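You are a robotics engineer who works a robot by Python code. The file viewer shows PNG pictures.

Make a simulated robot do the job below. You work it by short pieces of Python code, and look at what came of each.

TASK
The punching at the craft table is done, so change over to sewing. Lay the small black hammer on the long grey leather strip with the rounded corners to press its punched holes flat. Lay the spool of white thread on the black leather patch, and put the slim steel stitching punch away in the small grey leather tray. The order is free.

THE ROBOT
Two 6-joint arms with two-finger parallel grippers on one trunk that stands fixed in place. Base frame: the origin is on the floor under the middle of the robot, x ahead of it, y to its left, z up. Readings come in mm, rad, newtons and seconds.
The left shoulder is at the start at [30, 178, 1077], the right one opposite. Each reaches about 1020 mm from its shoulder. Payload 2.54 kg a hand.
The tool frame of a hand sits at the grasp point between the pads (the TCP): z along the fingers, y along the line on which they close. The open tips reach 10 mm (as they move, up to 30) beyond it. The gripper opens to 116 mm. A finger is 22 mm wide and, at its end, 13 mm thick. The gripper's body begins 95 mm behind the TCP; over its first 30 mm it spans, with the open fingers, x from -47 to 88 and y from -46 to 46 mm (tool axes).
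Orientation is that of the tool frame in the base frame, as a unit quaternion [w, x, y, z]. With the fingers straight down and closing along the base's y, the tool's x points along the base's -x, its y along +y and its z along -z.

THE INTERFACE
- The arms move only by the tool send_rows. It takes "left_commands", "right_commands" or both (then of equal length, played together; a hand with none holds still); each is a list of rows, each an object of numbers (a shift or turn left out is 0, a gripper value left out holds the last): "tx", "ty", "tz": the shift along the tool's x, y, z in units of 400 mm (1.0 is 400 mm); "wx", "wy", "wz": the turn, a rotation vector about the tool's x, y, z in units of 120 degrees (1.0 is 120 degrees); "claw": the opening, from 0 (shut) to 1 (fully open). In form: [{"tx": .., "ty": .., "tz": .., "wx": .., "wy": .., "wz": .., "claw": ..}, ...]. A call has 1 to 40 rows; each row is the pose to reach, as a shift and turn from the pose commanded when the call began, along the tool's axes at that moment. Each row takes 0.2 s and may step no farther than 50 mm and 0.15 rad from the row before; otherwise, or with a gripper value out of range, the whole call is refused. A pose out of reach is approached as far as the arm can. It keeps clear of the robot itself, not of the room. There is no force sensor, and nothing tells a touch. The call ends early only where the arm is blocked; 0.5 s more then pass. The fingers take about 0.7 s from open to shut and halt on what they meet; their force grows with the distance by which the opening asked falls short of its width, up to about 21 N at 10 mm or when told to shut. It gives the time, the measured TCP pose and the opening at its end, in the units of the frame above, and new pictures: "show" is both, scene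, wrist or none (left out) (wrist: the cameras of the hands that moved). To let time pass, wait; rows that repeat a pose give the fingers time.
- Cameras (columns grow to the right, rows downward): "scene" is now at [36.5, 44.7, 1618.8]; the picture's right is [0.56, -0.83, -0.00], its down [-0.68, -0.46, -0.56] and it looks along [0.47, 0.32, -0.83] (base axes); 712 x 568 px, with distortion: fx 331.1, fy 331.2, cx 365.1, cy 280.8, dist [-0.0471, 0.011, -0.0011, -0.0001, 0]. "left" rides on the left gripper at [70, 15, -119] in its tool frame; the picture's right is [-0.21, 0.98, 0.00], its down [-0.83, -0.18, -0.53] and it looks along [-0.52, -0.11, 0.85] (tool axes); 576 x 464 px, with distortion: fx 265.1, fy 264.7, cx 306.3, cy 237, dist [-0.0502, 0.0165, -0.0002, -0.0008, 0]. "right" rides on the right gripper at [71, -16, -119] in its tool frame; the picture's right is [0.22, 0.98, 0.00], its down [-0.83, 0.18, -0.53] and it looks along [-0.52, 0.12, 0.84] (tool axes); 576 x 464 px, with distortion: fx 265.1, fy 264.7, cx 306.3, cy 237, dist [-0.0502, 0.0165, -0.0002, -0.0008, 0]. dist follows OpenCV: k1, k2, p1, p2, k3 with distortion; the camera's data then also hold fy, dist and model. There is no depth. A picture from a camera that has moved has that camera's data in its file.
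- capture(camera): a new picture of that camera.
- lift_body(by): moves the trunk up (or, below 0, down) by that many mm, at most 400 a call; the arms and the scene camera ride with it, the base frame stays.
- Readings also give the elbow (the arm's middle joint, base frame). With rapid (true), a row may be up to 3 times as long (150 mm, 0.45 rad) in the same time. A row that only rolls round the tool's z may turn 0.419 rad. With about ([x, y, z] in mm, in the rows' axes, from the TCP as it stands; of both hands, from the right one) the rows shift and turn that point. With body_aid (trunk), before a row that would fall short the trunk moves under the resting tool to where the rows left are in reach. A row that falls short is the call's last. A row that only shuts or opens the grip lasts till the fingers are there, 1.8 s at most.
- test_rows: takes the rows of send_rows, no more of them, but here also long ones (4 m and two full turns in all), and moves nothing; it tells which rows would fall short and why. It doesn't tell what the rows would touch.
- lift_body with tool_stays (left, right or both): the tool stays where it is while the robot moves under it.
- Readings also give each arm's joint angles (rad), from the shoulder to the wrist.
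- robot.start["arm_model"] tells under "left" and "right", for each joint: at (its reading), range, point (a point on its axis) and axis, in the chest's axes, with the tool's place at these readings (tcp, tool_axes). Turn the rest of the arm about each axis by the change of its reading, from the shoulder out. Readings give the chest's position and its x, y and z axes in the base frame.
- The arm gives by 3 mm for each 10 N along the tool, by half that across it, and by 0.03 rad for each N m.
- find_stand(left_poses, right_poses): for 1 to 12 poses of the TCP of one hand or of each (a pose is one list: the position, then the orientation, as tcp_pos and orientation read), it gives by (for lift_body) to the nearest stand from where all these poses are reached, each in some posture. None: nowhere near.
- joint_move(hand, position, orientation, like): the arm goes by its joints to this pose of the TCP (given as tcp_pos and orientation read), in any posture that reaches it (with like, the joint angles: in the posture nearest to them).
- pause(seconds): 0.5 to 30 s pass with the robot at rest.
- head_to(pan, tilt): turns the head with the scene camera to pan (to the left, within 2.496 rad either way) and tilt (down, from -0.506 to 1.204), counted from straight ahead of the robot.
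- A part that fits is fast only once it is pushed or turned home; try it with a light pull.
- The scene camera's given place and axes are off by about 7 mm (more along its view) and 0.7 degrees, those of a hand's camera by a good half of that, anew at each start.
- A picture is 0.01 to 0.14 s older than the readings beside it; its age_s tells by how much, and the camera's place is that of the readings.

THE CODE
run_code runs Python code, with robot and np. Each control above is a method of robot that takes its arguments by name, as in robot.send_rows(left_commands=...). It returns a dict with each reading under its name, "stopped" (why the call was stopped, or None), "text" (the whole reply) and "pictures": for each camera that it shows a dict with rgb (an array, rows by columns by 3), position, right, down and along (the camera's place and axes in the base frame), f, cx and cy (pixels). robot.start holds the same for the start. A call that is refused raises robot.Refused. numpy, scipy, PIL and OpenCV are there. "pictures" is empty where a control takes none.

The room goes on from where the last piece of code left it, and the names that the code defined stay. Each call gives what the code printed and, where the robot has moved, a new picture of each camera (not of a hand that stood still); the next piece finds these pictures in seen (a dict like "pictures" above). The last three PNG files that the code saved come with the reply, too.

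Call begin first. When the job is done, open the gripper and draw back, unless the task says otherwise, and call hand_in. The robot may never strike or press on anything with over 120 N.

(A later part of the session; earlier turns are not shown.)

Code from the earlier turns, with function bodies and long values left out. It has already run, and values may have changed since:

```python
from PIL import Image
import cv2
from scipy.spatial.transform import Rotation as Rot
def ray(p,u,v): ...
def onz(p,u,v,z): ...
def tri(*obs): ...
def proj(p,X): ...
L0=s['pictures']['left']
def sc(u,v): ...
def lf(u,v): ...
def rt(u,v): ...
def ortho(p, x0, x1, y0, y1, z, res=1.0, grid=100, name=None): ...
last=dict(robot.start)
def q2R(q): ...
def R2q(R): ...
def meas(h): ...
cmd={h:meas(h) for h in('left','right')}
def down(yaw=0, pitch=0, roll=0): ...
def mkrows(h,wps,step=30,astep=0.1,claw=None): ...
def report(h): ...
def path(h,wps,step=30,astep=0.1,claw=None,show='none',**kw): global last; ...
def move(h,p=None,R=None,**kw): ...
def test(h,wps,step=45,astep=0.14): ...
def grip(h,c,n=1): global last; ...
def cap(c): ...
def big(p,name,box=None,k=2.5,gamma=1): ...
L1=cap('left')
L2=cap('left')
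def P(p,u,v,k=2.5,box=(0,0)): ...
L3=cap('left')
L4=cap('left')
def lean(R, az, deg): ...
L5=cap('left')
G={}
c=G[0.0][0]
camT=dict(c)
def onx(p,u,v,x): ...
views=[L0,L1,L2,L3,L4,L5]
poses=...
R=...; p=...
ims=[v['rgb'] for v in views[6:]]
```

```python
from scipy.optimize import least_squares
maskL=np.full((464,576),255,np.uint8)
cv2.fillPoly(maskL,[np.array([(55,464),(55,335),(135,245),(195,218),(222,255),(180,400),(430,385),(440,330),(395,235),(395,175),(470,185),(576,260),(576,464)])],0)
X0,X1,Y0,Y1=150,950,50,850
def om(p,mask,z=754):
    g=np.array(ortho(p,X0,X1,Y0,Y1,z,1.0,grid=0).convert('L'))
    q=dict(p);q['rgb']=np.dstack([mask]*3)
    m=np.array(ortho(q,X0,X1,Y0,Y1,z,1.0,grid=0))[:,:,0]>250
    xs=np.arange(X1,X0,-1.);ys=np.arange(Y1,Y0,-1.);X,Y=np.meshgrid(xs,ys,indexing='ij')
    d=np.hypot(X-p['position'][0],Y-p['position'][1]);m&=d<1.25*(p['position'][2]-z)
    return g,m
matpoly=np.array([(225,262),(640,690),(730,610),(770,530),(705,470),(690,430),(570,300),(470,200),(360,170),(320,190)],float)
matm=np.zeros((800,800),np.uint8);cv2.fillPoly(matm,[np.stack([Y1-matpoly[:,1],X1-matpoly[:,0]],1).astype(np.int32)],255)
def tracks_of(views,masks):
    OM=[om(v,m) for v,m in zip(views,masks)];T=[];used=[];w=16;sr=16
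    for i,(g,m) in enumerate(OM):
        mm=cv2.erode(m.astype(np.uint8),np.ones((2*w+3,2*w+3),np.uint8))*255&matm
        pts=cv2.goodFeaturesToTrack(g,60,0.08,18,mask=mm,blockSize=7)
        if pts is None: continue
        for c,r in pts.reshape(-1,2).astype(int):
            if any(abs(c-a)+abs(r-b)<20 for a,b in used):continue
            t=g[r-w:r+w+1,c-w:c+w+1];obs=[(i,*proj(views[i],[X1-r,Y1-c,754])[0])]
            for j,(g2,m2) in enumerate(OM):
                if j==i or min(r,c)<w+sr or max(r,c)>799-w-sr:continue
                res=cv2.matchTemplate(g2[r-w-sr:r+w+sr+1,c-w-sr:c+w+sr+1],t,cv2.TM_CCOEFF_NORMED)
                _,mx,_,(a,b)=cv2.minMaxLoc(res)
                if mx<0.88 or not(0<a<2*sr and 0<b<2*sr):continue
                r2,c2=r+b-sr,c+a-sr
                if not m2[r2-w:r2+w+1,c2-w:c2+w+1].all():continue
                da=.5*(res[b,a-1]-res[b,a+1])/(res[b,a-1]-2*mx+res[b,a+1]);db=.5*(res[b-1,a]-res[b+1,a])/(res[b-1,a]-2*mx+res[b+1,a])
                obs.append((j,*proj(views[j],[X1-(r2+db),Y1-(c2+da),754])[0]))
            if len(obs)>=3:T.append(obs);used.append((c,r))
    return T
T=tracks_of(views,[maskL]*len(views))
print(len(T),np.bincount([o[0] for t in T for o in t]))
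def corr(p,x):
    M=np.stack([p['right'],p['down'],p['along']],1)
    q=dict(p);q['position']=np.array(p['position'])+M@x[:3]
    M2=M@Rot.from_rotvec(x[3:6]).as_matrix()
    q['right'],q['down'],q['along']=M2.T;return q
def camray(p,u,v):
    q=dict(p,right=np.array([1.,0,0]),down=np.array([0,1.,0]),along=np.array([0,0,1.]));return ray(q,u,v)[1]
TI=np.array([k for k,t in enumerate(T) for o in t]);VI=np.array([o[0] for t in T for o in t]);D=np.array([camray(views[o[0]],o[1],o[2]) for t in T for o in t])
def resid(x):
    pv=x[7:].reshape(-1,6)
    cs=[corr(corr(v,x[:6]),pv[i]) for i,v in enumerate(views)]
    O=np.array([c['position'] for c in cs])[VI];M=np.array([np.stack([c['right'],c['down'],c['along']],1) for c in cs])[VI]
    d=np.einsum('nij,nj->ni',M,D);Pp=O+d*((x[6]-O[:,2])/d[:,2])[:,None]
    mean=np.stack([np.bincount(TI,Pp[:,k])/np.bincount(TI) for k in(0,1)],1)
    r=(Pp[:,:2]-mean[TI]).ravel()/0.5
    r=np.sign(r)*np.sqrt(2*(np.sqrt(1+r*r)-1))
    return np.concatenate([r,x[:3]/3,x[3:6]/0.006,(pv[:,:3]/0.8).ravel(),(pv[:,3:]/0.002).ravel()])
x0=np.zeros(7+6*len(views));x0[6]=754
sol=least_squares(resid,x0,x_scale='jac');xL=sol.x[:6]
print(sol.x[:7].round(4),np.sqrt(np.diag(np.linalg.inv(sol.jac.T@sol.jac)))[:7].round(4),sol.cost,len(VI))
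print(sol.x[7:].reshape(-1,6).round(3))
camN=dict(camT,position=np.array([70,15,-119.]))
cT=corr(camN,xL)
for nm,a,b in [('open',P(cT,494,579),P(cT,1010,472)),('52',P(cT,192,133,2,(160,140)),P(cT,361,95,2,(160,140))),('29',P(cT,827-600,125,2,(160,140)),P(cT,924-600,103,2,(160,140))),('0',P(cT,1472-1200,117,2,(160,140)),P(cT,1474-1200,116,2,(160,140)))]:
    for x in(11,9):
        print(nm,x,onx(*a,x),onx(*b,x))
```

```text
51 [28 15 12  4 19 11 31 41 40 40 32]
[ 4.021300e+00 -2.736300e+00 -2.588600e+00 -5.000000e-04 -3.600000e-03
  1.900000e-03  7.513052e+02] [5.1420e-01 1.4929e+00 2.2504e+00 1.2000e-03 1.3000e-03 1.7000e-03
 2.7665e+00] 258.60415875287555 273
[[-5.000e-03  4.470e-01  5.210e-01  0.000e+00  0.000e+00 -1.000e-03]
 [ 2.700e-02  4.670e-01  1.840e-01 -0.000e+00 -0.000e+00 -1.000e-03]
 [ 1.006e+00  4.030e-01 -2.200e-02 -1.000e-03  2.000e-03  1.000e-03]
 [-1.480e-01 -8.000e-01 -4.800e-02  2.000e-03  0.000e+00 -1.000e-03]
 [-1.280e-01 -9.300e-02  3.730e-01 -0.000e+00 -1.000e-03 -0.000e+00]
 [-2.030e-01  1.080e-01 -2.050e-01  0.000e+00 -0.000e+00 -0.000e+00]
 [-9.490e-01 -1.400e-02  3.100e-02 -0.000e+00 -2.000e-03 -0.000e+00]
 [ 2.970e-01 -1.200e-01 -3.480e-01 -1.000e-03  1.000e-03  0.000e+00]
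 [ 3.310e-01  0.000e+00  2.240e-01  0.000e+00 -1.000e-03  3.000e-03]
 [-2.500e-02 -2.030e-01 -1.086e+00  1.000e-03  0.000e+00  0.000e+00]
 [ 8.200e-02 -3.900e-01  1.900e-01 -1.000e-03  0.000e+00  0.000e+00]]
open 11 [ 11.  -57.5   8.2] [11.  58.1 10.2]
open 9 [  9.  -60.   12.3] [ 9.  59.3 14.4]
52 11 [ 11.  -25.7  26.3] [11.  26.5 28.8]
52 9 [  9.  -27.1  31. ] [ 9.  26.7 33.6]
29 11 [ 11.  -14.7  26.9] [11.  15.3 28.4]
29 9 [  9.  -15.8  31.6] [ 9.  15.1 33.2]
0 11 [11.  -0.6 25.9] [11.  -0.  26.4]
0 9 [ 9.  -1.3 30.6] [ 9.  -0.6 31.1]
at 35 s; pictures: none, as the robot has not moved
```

```python
V=[corr(corr(v,xL),sol.x[7:].reshape(-1,6)[i]) for i,v in enumerate(views)]
def capL(): return corr(cap('left'),xL)
for nm,a,b in [('cornerA',(832,488),(515,392)),('cornerB',(942,650),(808,320)),('cornerC',(775,733),(836,560)),('cornerD',(650,600),(598,616)),
  ('spool near',(868,568),(652,385)),('spool far',(731,647),(702,557))]:
    print(nm,tri(P(V[4],*a),P(V[5],*b)))
# yellow caps centroids
def yellow(p,guess):
    uv=proj(p,guess)[0];a=p['rgb'].astype(float)
    m=(a[...,0]>90)&(a[...,1]>0.72*a[...,0])&(a[...,2]<0.5*a[...,1])
    yy,xx=np.nonzero(m);k=np.hypot(xx-uv[0],yy-uv[1])<14
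    return (p,xx[k].mean(),yy[k].mean()) if k.sum()>8 else None
for g in [(748,474,768),(789,423,768)]:
    ob=[yellow(V[i],g) for i in(4,5,6,7,9,10)];ob=[o for o in ob if o];print(len(ob),tri(*ob))
ims=[np.array(ortho(V[i],690,860,370,540,z,0.3,grid=20)) for i,z in((5,765),(4,765),(10,765),(5,776),(4,776),(7,776))]
Image.fromarray(np.vstack([np.hstack(ims[:3]),np.hstack(ims[3:])])).save('a.png')
ims=[np.array(ortho(V[i],510,690,470,750,z,0.35,grid=20)) for i,z in((2,753),(3,753),(6,753),(10,753))]
Image.fromarray(np.vstack([np.hstack(ims[:2]),np.hstack(ims[2:])])).save('b.png')
```

```text
cornerA (array([709.9, 460. , 773.9]), [0.2, 0.2])
cornerB (array([786.5, 517.3, 768.9]), [1.1, 1.1])
cornerC (array([839.7, 444.2, 771.1]), [0.8, 0.8])
cornerD (array([761.9, 389.7, 775.1]), [0.3, 0.3])
spool near (array([747.7, 478.2, 768.2]), [0.6, 0.6])
spool far (array([791.8, 422.9, 765.6]), [0.3, 0.3])
6 (array([749.8, 474.5, 767.3]), [0.6, 0.2, 0.2, 1.2, 0.5, 0.2])
4 (array([790.9, 424.3, 766.4]), [0.6, 0.4, 0.9, 0.6])
at 35 s; pictures: a.png, b.png
```

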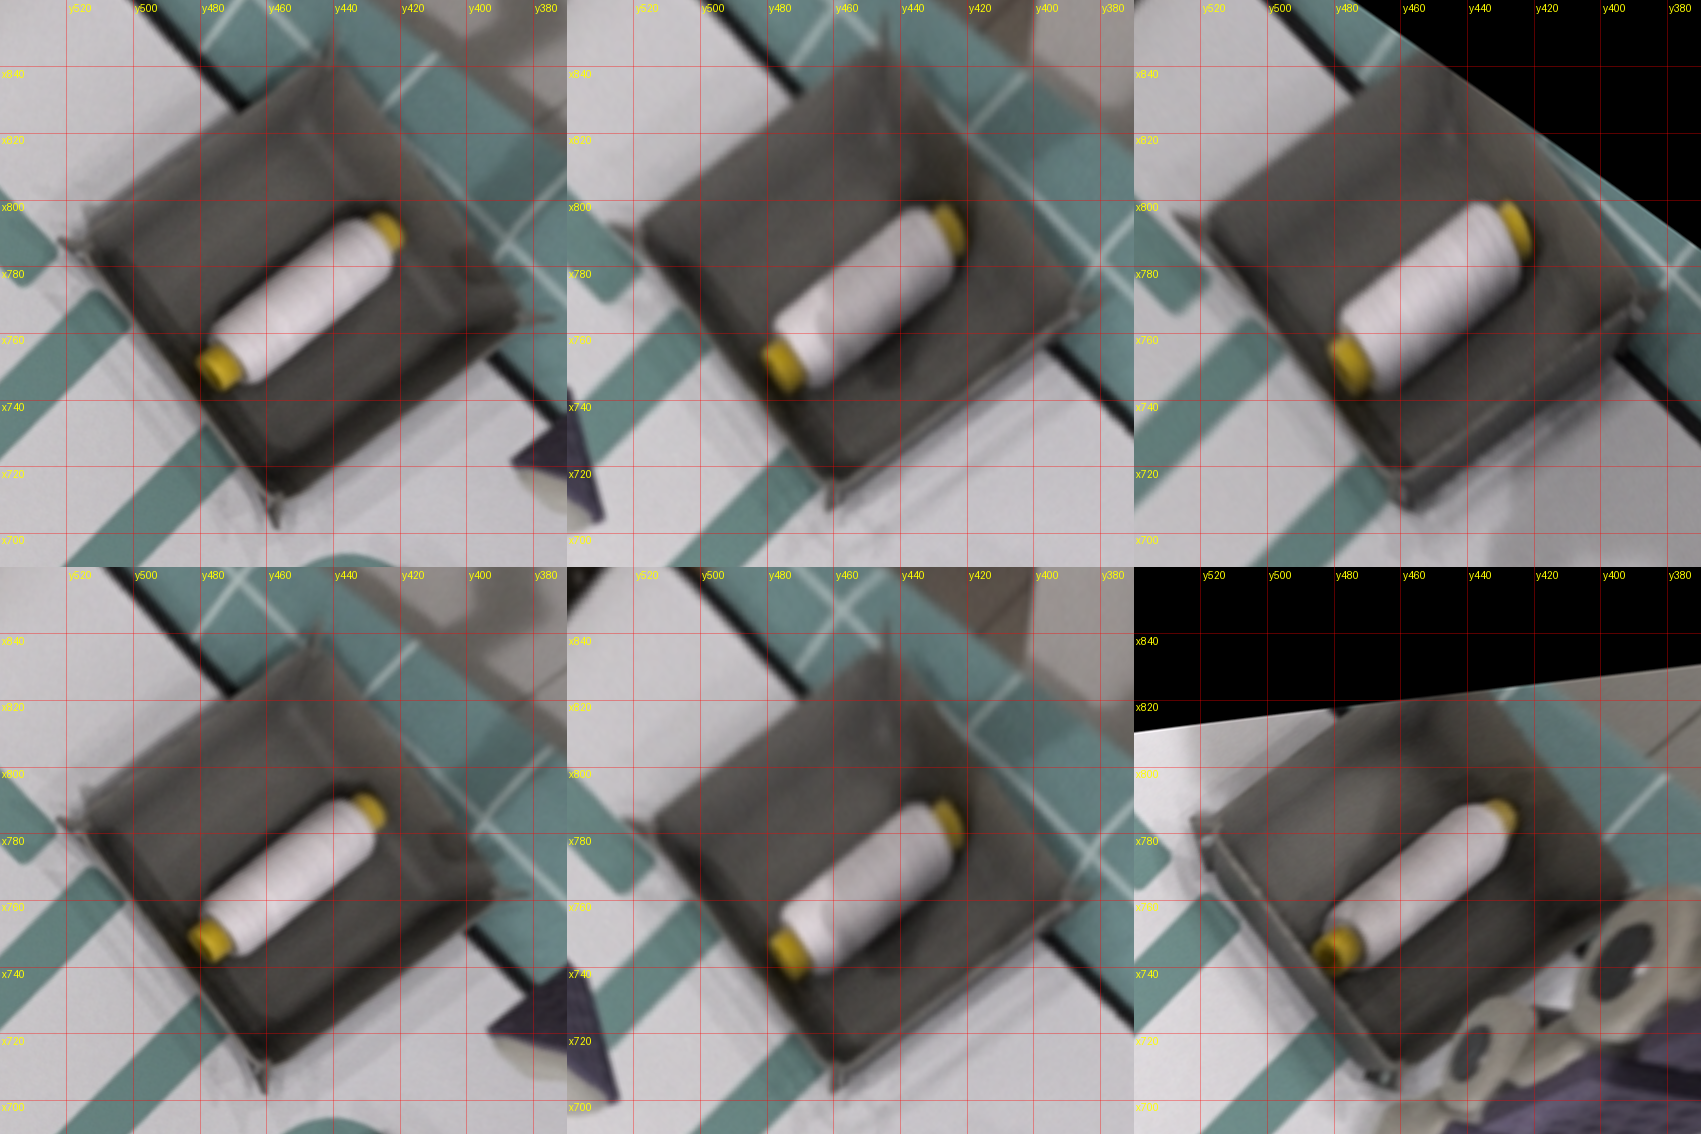

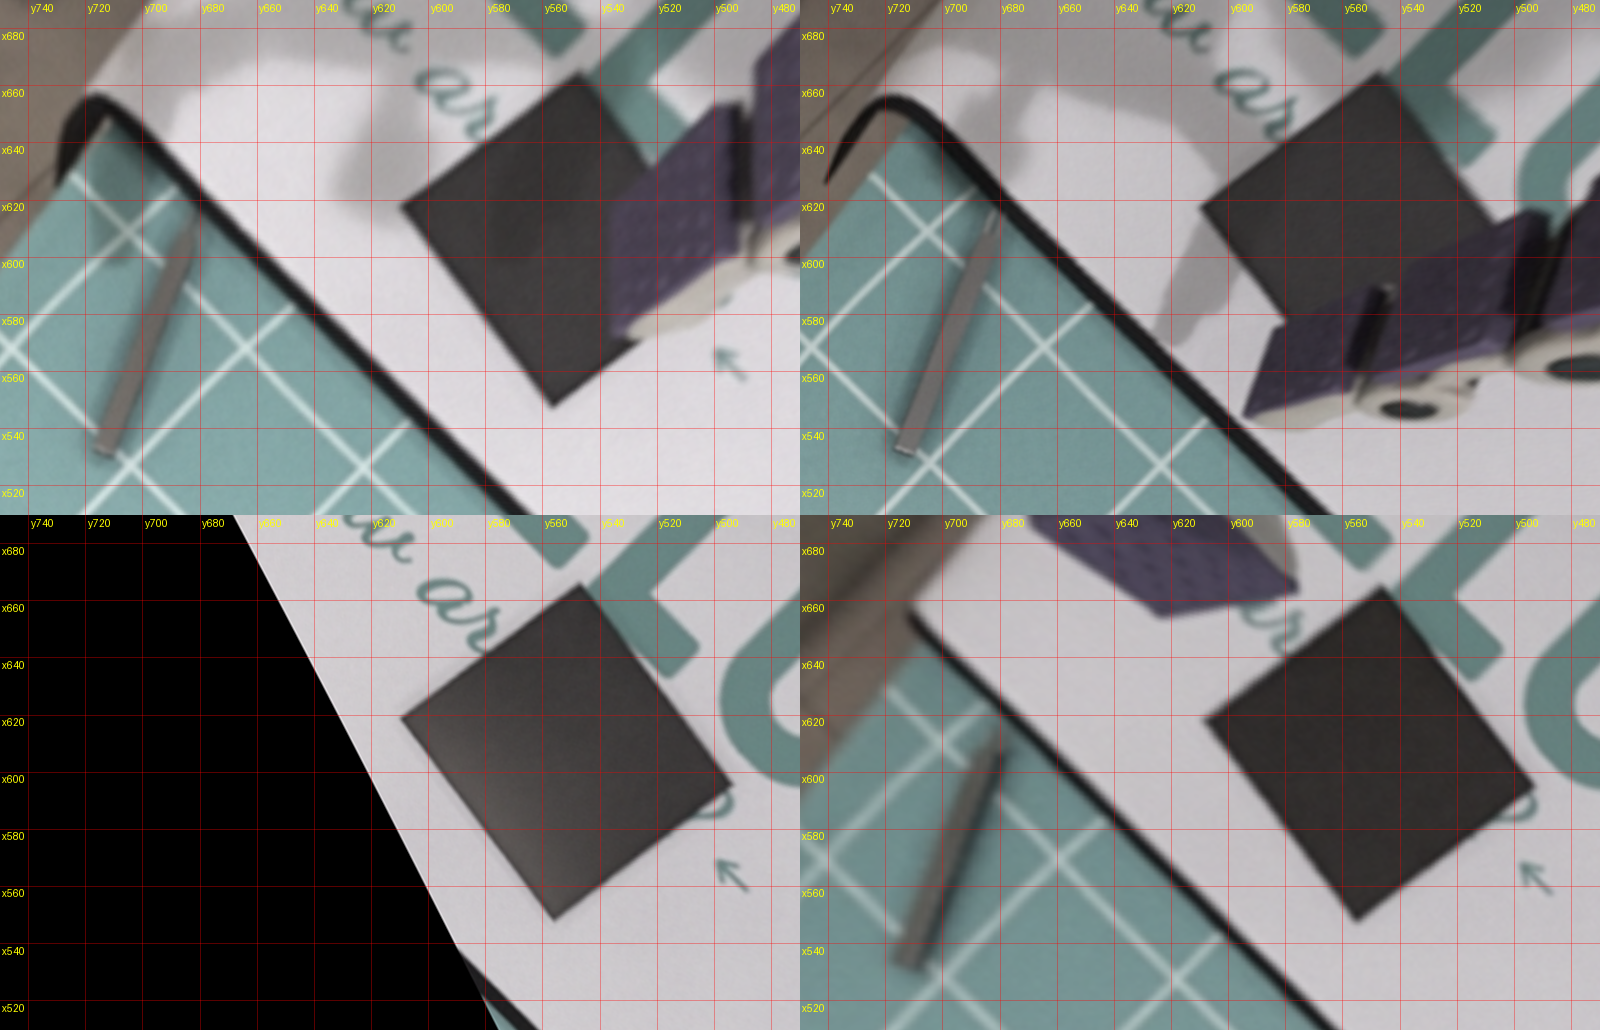

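```python
TIP=28.5
def tcp_for(tip,R): return np.array(tip,float)-R.apply([0,0,TIP])
def tipnow(h):
    p,R=meas(h);return (p+R.apply([0,0,TIP])).round(1)
Rs=lean(down(-50.7),39.3,7.5)
sp=np.array([770.3,449.4,765.]);sdir=np.array([.774,.633,0])
move('left',(640,470,920),down(-20),astep=0.14)
test('left',[(tcp_for(sp+[0,0,90],Rs),Rs),(tcp_for(sp+sdir*1.5+[0,0,-7],Rs),Rs)])
path('left',[(tcp_for(sp+[0,0,90],Rs),Rs)],claw=34/116)
path('left',[(tcp_for(sp+sdir*1-Rs.apply([0,0,30]),Rs),Rs)],step=15)
robot.pause(seconds=0.5)
c=capL();print(tipnow('left'));big(c,'a.png',(170,100,450,340),5)
```

```text
left t 38.9 pos [639.2 470.3 922.1] err [-0.8  0.3  2.1] rot err [-0.004  0.001 -0.003] w 115.9 j [0.445, 0.876, 0.0, 1.986, -0.003, 1.564, -0.792] chest z 1075.3 stopped None
every row is in reach
left t 40.8 pos [765.3 447.8 883.9] err [-2.1  0.8  0.6] rot err [ 0.     0.    -0.002] w 33.7 j [0.335, 1.203, 0.0, 1.792, -0.047, 1.443, -1.215] chest z 1075.3 stopped None
left t 42.3 pos [763.4 444.3 823.7] err [-1.8 -0.9  0.7] rot err [-0.002 -0.001 -0.001] w 33.7 j [0.333, 1.271, 0.0, 1.913, -0.047, 1.443, -1.213] chest z 1075.3 stopped None
[766.4 446.7 795.5]
at 43 s; pictures: scene, left, a.png
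```

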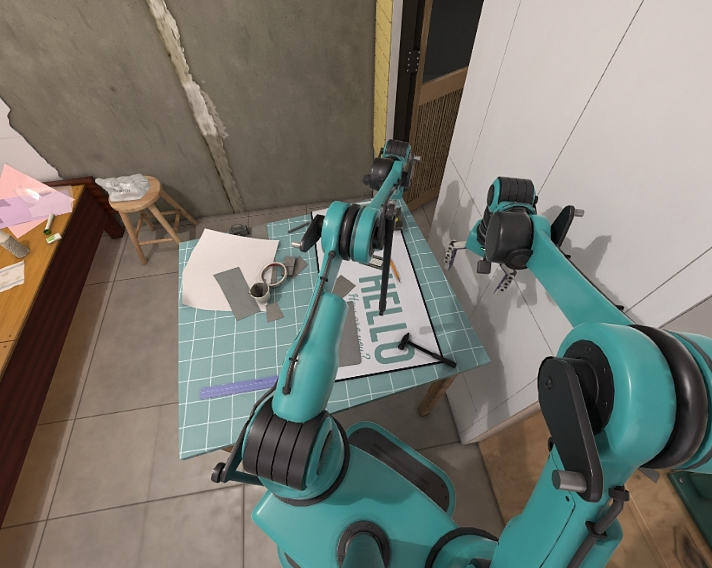

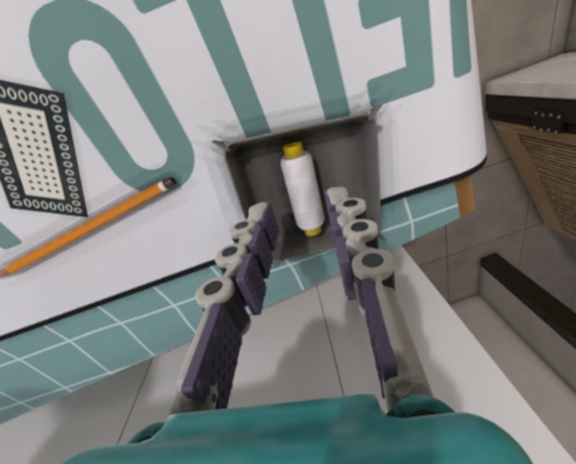

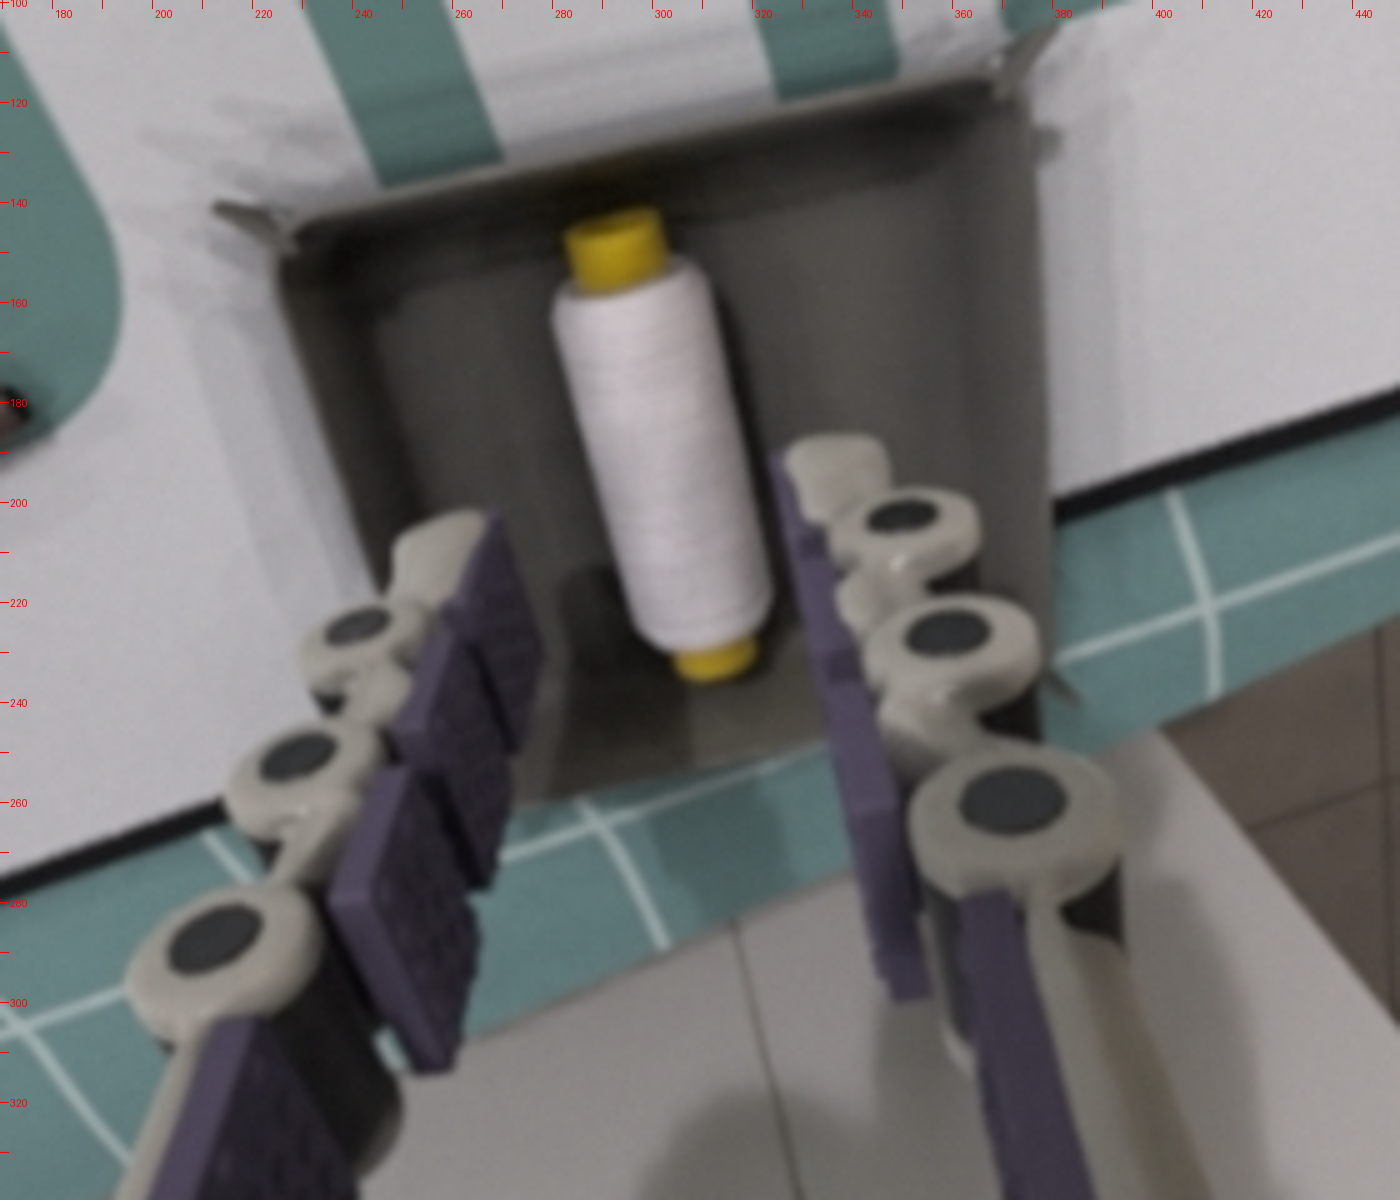

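```python
a=onz(*yellow(c,(749.8,474.5,767)),766.5);b=onz(*yellow(c,(791,424,767)),766.5);print(a,b,(a+b)/2)
print('dia',np.linalg.norm(onz(*P(c,578,440,5,(170,100)),765)-onz(*P(c,740,405,5,(170,100)),765)))
goal=sp+sdir*1.0+[1.5,0.5,-5.5]
path('left',[(tcp_for(goal,Rs),Rs)],step=8)
robot.pause(seconds=0.5)
c=capL();print(tipnow('left'));big(c,'a.png',(170,100,450,340),5)
```

```text
[750.70337673 472.86997573 766.5       ] [791.45247831 422.29889507 766.5       ] [771.07792752 447.5844354  766.5       ]
dia 23.68382194619153
left t 44.2 pos [767.2 447.8 789.6] err [-2.5 -0.4  1.8] rot err [-0.002  0.001 -0.001] w 33.7 j [0.337, 1.354, 0.0, 1.932, -0.045, 1.443, -1.216] chest z 1075.2 stopped None
[770.1 450.2 761.3]
at 45 s; pictures: scene, left, a.png
```

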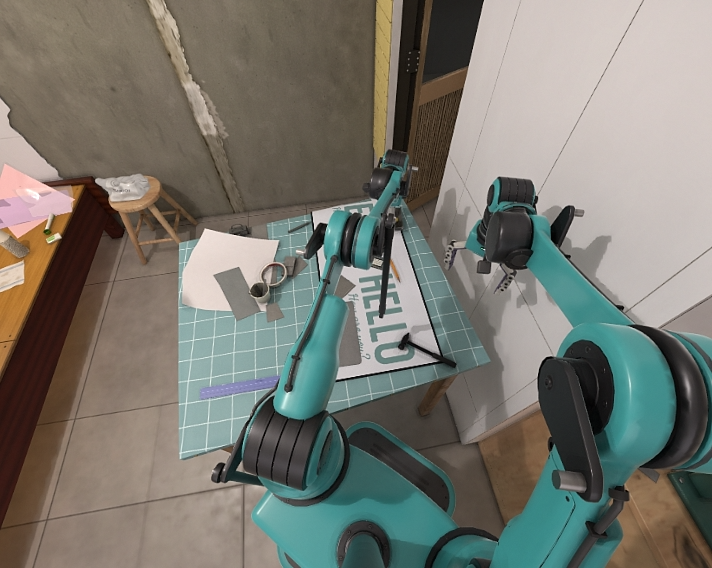

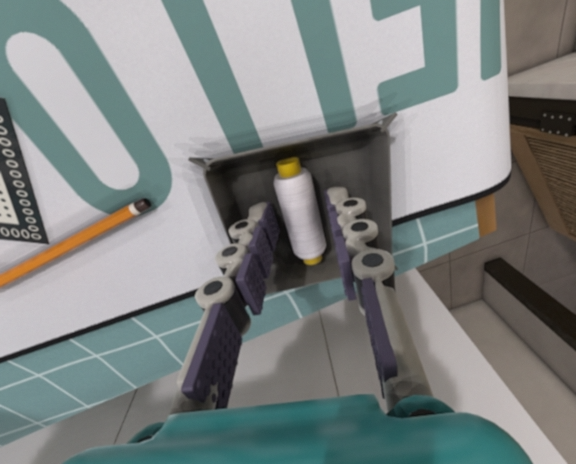

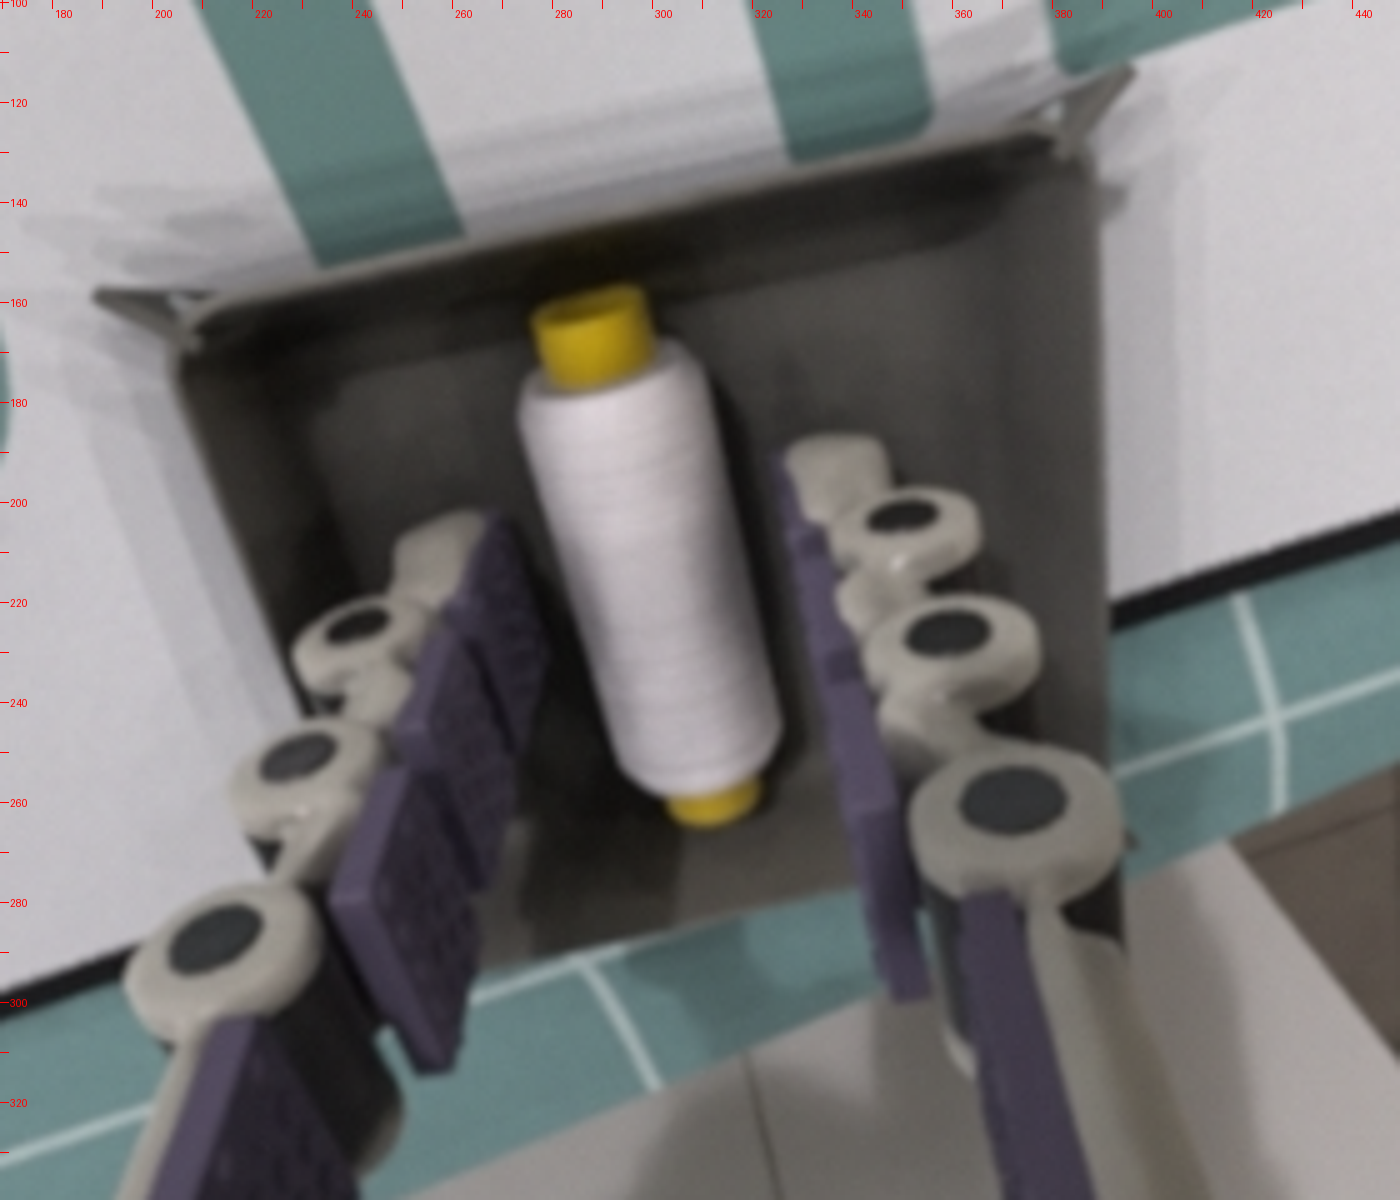

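```python
move('left',cmd['left'][0]+[0,0,-2])
last=robot.send_rows(left_commands=[{'claw':w/116} for w in(28,24,20,16,13,13,13)]);report('left')
zgrip=tipnow('left');print(zgrip)
c1=capL();big(c1,'a.png',(170,100,450,340),4)
```

```text
left t 45.3 pos [767.3 447.9 789.3] err [-2.4 -0.3  3.5] rot err [-0.002  0.001 -0.001] w 33.0 j [0.337, 1.358, 0.0, 1.93, -0.045, 1.443, -1.216] chest z 1075.3 stopped None
left t 47.6 pos [768.6 448.1 788.4] err [-1.1 -0.1  2.6] rot err [-0.001 -0.002 -0.001] w 21.0 j [0.337, 1.36, 0.0, 1.932, -0.045, 1.443, -1.216] chest z 1075.2 stopped None
[771.5 450.4 760.1]
at 48 s; pictures: scene, left, a.png
```

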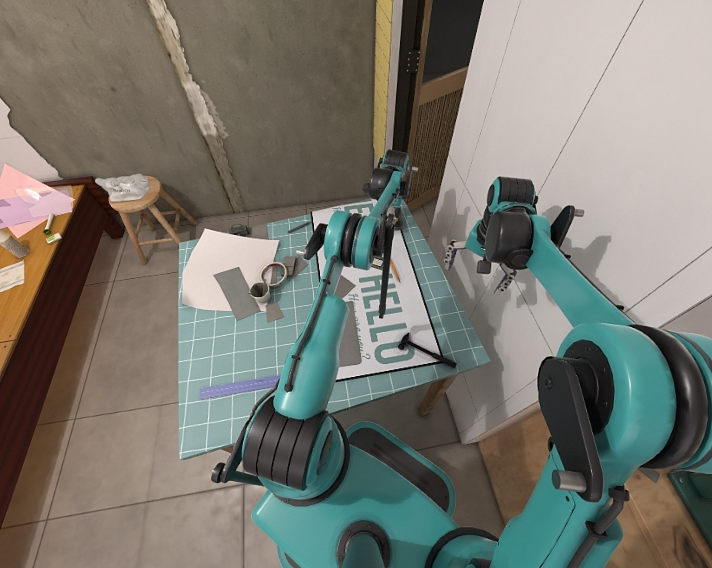

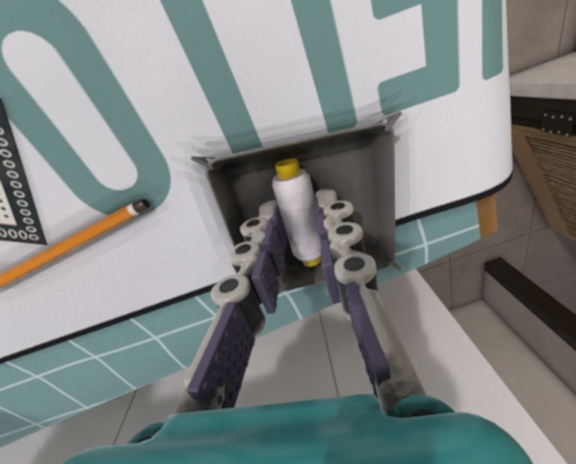

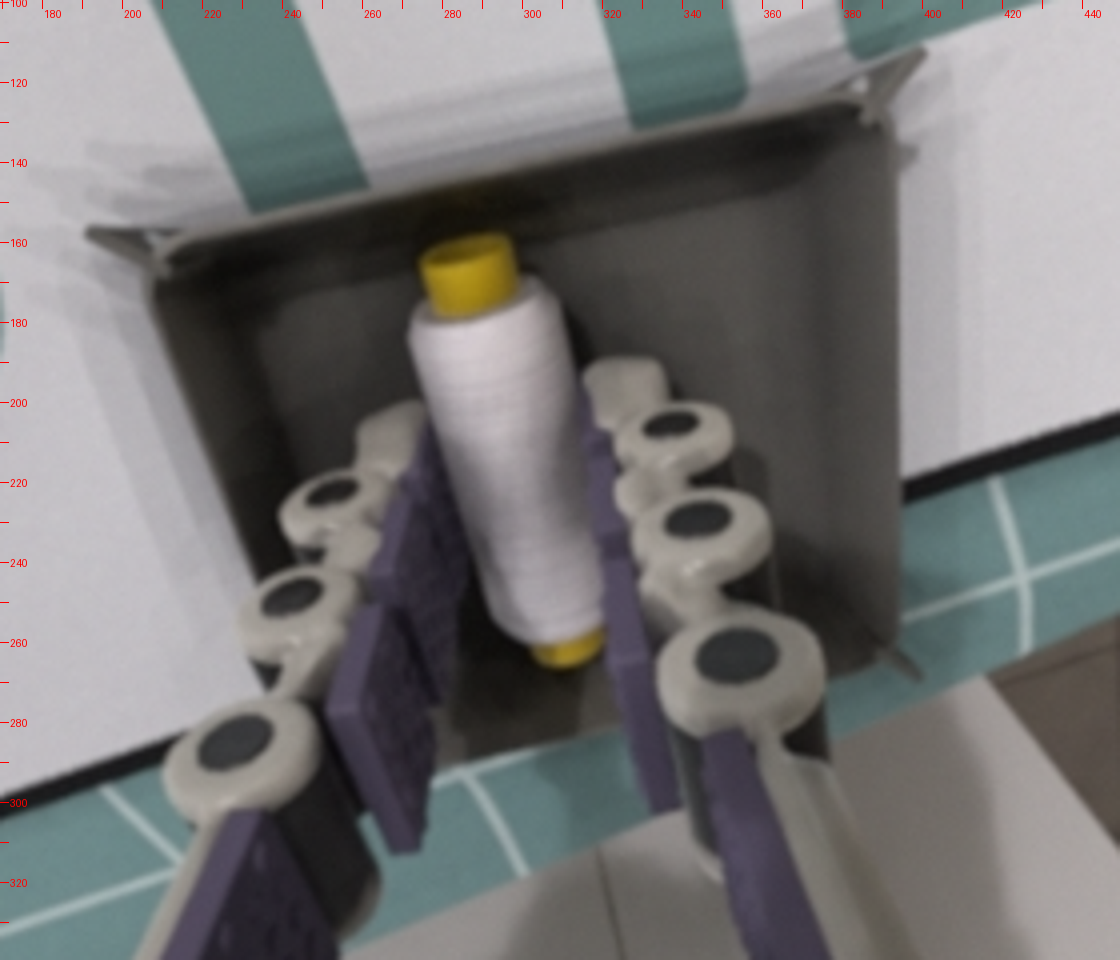

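```python
p0=cmd['left'][0]
path('left',[(p0+[0,0,15],None)],step=5)
path('left',[(p0+[-5,0,75],None)],step=15)
c2=capL();big(c2,'a.png',(170,100,450,340),4)
```

```text
left t 48.6 pos [768.8 449.1 803. ] err [-0.9  0.9  2.2] rot err [-0.002 -0.001 -0.001] w 21.0 j [0.337, 1.332, 0.0, 1.916, -0.045, 1.443, -1.216] chest z 1075.3 stopped None
left t 50.2 pos [764.8 448.1 860.6] err [ 0.1 -0.1 -0.2] rot err [-0.001 -0.002 -0.001] w 21.0 j [0.339, 1.223, 0.0, 1.843, -0.045, 1.443, -1.218] chest z 1075.3 stopped None
at 50 s; pictures: scene, left, a.png
```

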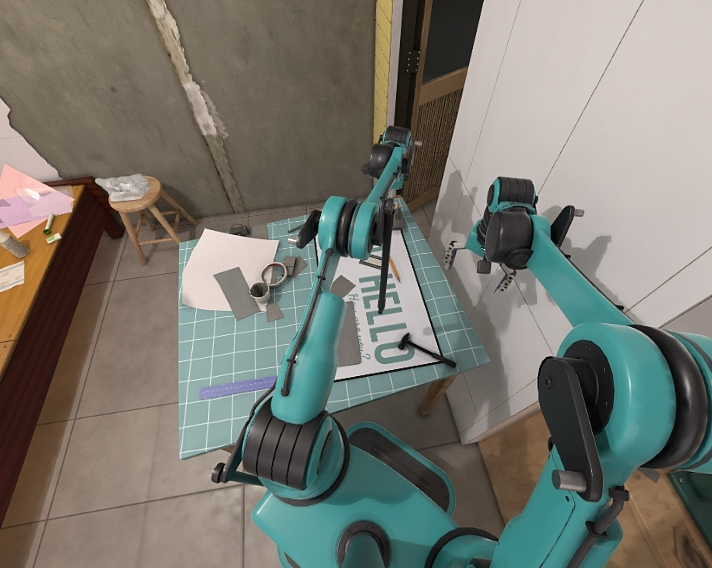

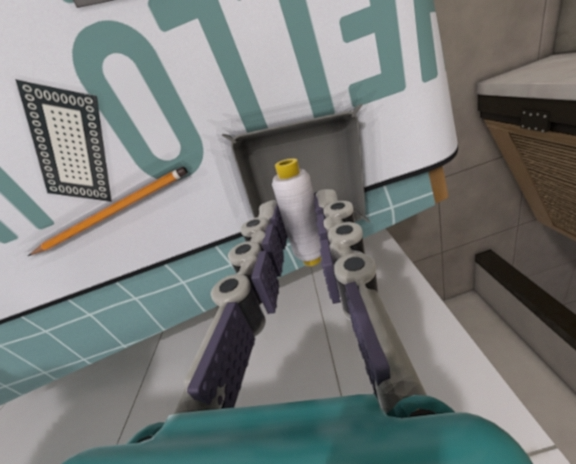

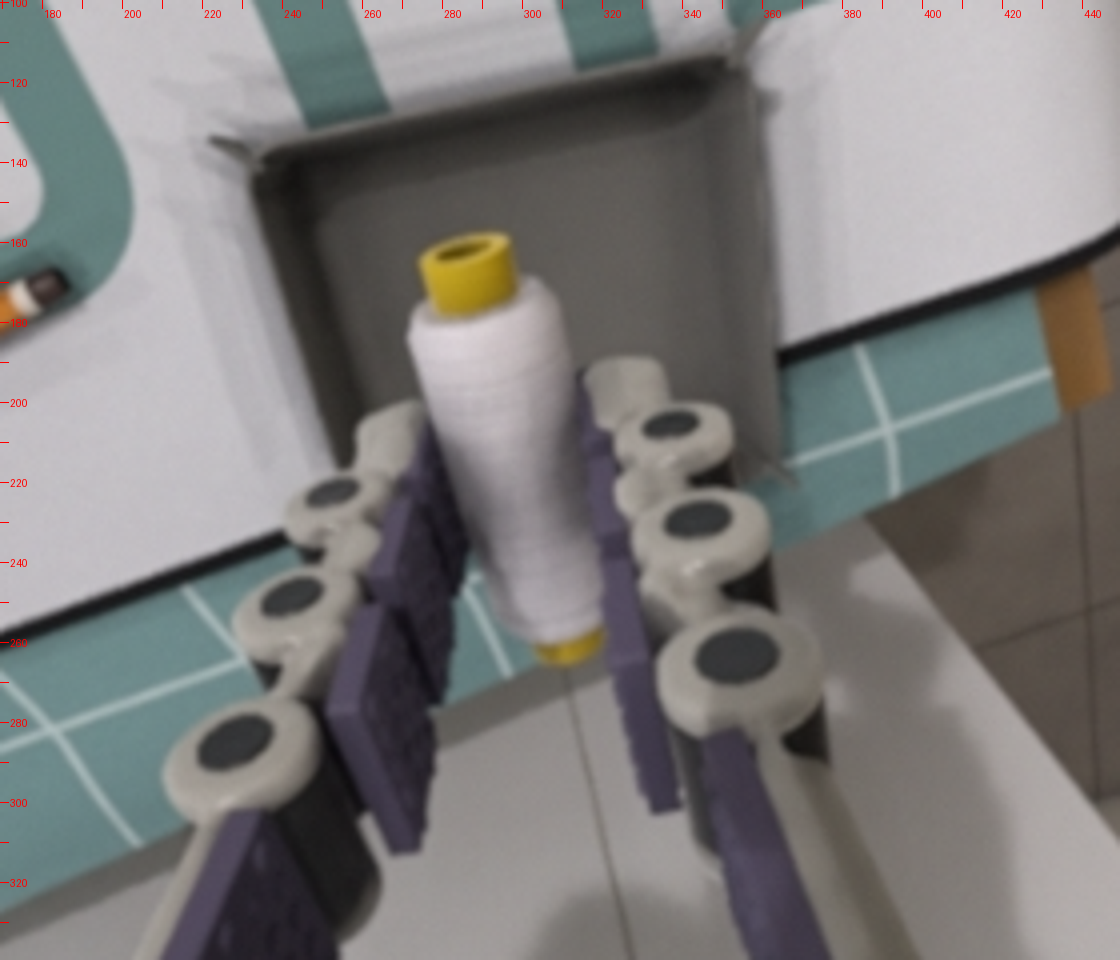

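```python
Rp=down(-52)
pc=np.array([607.5,551.5,0])
path('left',[(tcp_for(pc+[0,0,835],Rp),Rp)],step=25)
path('left',[(tcp_for(pc+[1,0,770],Rp),Rp)],step=12)
robot.pause(seconds=0.5)
c=capL();print(tipnow('left'));big(c,'a.png',(170,100,450,340),4)
```

```text
left t 52.4 pos [607.1 552.  864.3] err [-0.4  0.5  0.8] rot err [-0.001 -0.002 -0.001] w 21.0 j [0.576, 0.991, 0.0, 2.07, 0.002, 1.566, -1.484] chest z 1075.2 stopped None
left t 54.2 pos [606.4 552.2 800.1] err [-2.1  0.7  1.6] rot err [ 0.001 -0.003 -0.001] w 21.0 j [0.576, 1.101, 0.0, 2.182, 0.002, 1.567, -1.482] chest z 1075.3 stopped None
[606.4 552.1 771.6]
at 55 s; pictures: scene, left, a.png
```

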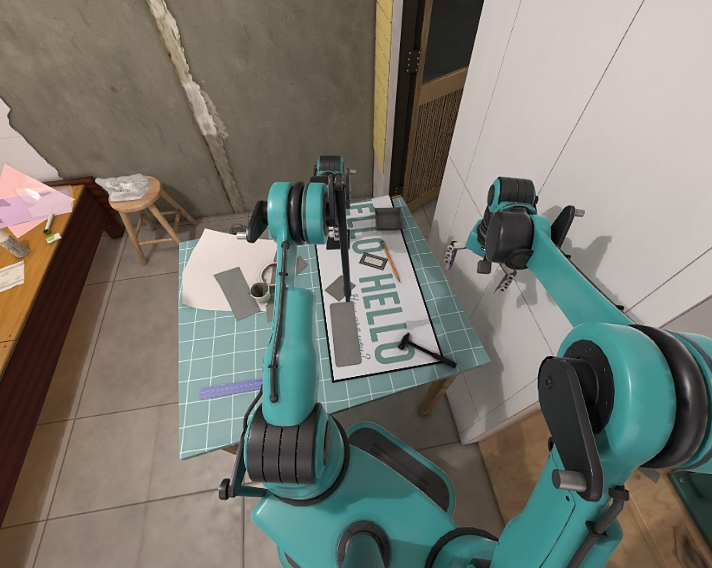

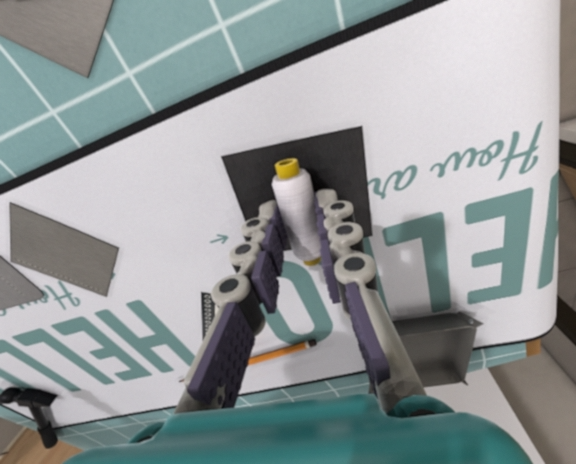

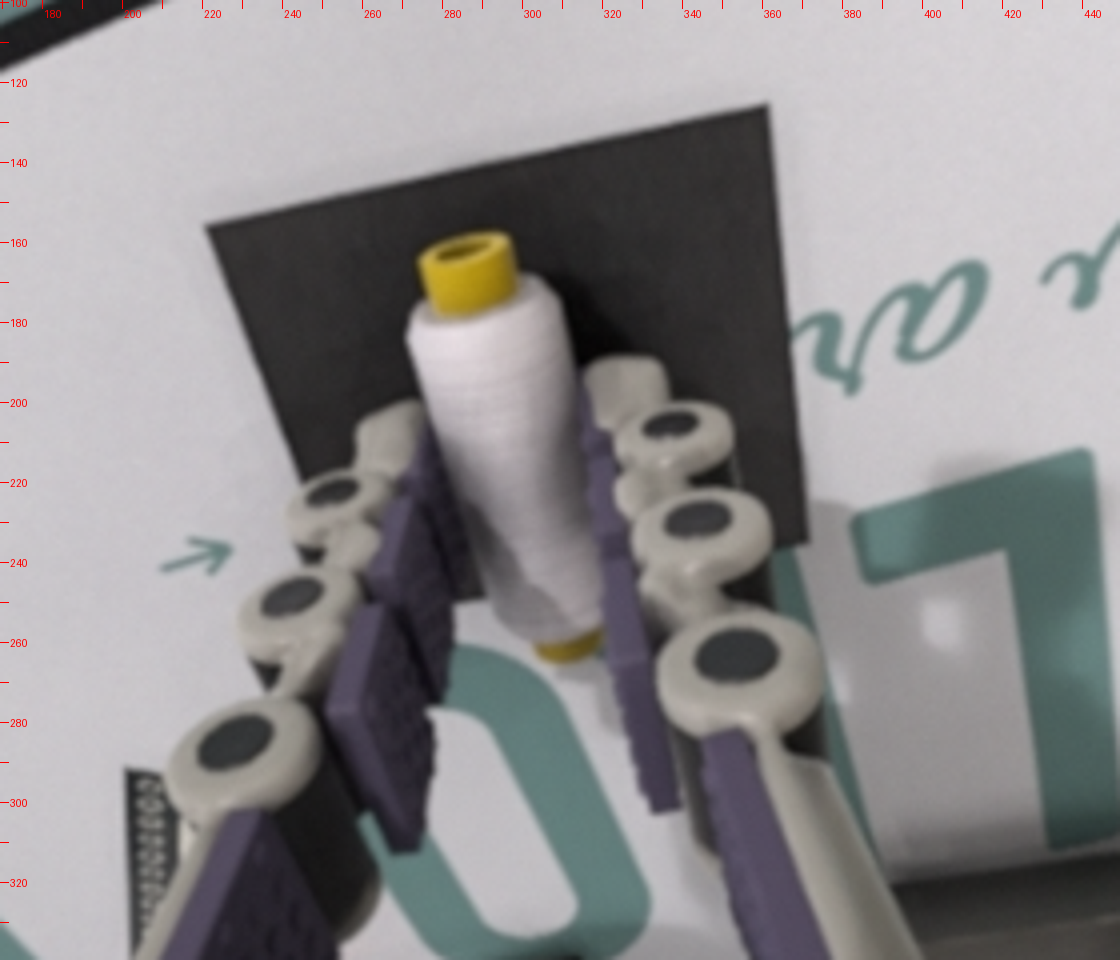

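```python
for uv in [(206,227),(768,103),(808,543)]: print(onz(*P(c,*uv,4,(170,100)),753).round(1))
def corner(p,uv):
    g=cv2.cvtColor(p['rgb'],cv2.COLOR_RGB2GRAY)
    return cv2.cornerSubPix(g,np.array([[uv]],np.float32),(5,5),(-1,-1),(3,40,0.01)).ravel()
k0=onz(c,*corner(c,(361.5,125.3)),753)
for z in(764,761,759,757.5):
    move('left',tcp_for(pc+[1.5,0,z],Rp),step=3);last=robot.pause(seconds=0.5)
    c=capL();uv=corner(c,proj(c,k0)[0]);print(z,tipnow('left'),uv,np.round(yellow(c,onz(c,287,168,770))[1:],2))
big(c,'a.png',(170,100,450,340),4)
```

```text
[548.8 556.5 753. ]
[619.4 610.6 753. ]
[667.  547.5 753. ]
left t 55.7 pos [607.5 550.4 794.3] err [-1.5 -1.1  1.8] rot err [ 0.001 -0.003 -0.001] w 21.0 j [0.576, 1.114, 0.0, 2.189, 0.002, 1.567, -1.484] chest z 1075.3 stopped None
764 [607.5 550.3 765.7] [362.97885 128.22215] [286.68 168.46]
left t 56.9 pos [607.2 551.4 791.3] err [-1.8 -0.1  1.8] rot err [ 0.001 -0.003 -0.001] w 21.0 j [0.576, 1.117, 0.0, 2.196, 0.002, 1.567, -1.484] chest z 1075.3 stopped None
761 [607.1 551.2 762.7] [365.4763  129.46225] [286.86 168.39]
left t 57.9 pos [605.4 552.  788.6] err [-3.6  0.5  1.1] rot err [ 0.001 -0.003 -0.001] w 21.0 j [0.576, 1.122, 0.0, 2.199, 0.002, 1.567, -1.484] chest z 1075.2 stopped None
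759 [605.3 551.9 760. ] [365.85852 130.64774] [286.83 168.22]
left t 59.2 pos [606.  550.3 787.2] err [-3.  -1.2  1.2] rot err [ 0.001 -0.003 -0.001] w 21.0 j [0.576, 1.126, 0.0, 2.201, 0.002, 1.567, -1.482] chest z 1075.3 stopped None
757.5 [606.  550.7 758.6] [365.757   130.42842] [286.87 168.32]
at 60 s; pictures: scene, left, a.png
```

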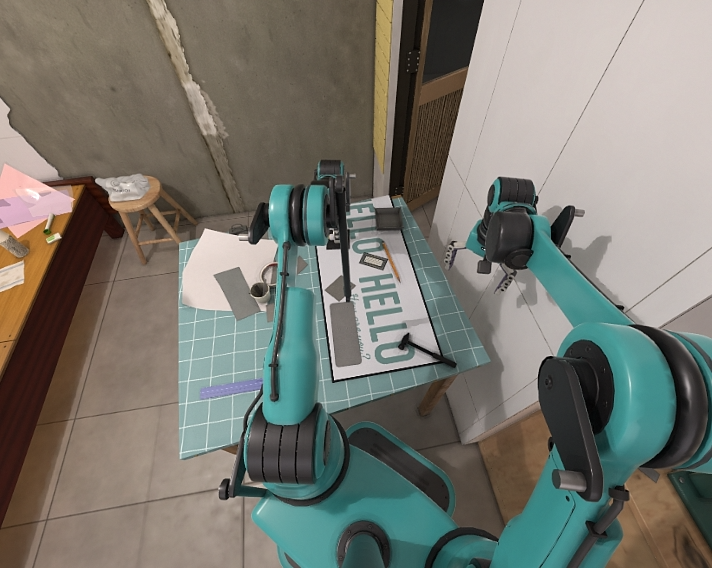

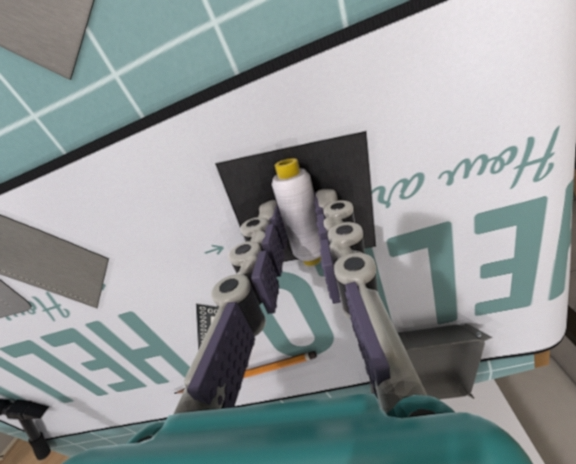

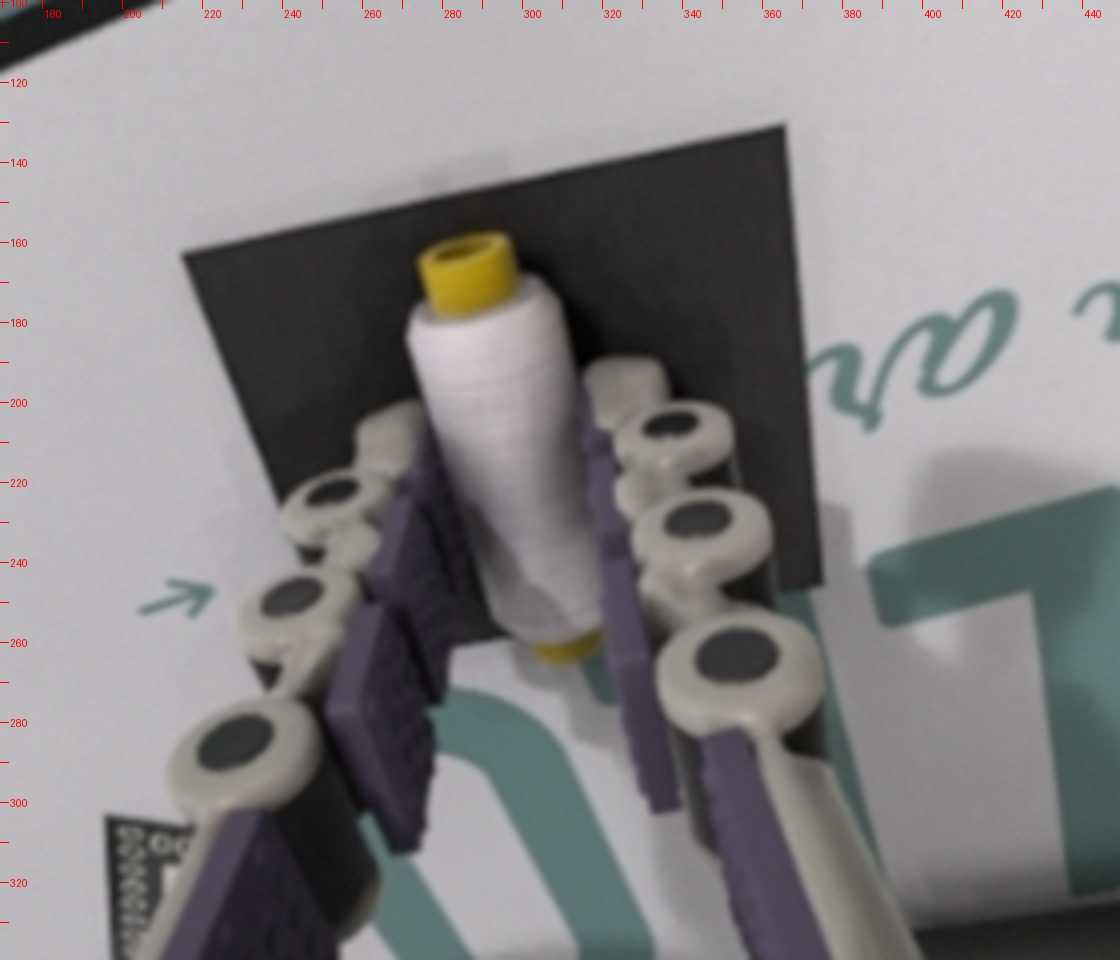

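```python
cprev=c
for z in(756,):
    move('left',tcp_for(pc+[1.5,0,z],Rp),step=3);last=robot.pause(seconds=0.5)
    c=capL();uv=corner(c,proj(c,k0)[0]);print(z,tipnow('left'),uv,np.round(yellow(c,onz(c,287,168,770))[1:],2))
print(corner(cprev,(215.5,163)),corner(c,(215.5,163)))
def flow(a,b,mask=maskL):
    ga=cv2.cvtColor(a['rgb'],cv2.COLOR_RGB2GRAY);gb=cv2.cvtColor(b['rgb'],cv2.COLOR_RGB2GRAY)
    m=mask.copy();m[140:,190:400]=0;m[330:]=0
    pts=cv2.goodFeaturesToTrack(ga,80,0.05,10,mask=m)
    p2,st,_=cv2.calcOpticalFlowPyrLK(ga,gb,pts,None)
    A,_=cv2.estimateAffinePartial2D(pts[st.ravel()==1],p2[st.ravel()==1])
    return round(float(np.hypot(A[0,0],A[1,0])),4),(A@[300,215,1]-[300,215]).round(2)
print(flow(cprev,c))
```

```text
left t 60.3 pos [606.4 550.8 785.5] err [-2.6 -0.7  1. ] rot err [ 0.001 -0.003 -0.001] w 21.0 j [0.576, 1.129, 0.0, 2.201, 0.002, 1.567, -1.484] chest z 1075.2 stopped None
756 [606.4 550.8 756.9] [365.8615  131.40974] [286.8 168.1]
[214.63025 163.0853 ] [213.76204 164.1374 ]
(1.005, array([-0.19,  1.19]))
at 61 s; pictures: scene
```

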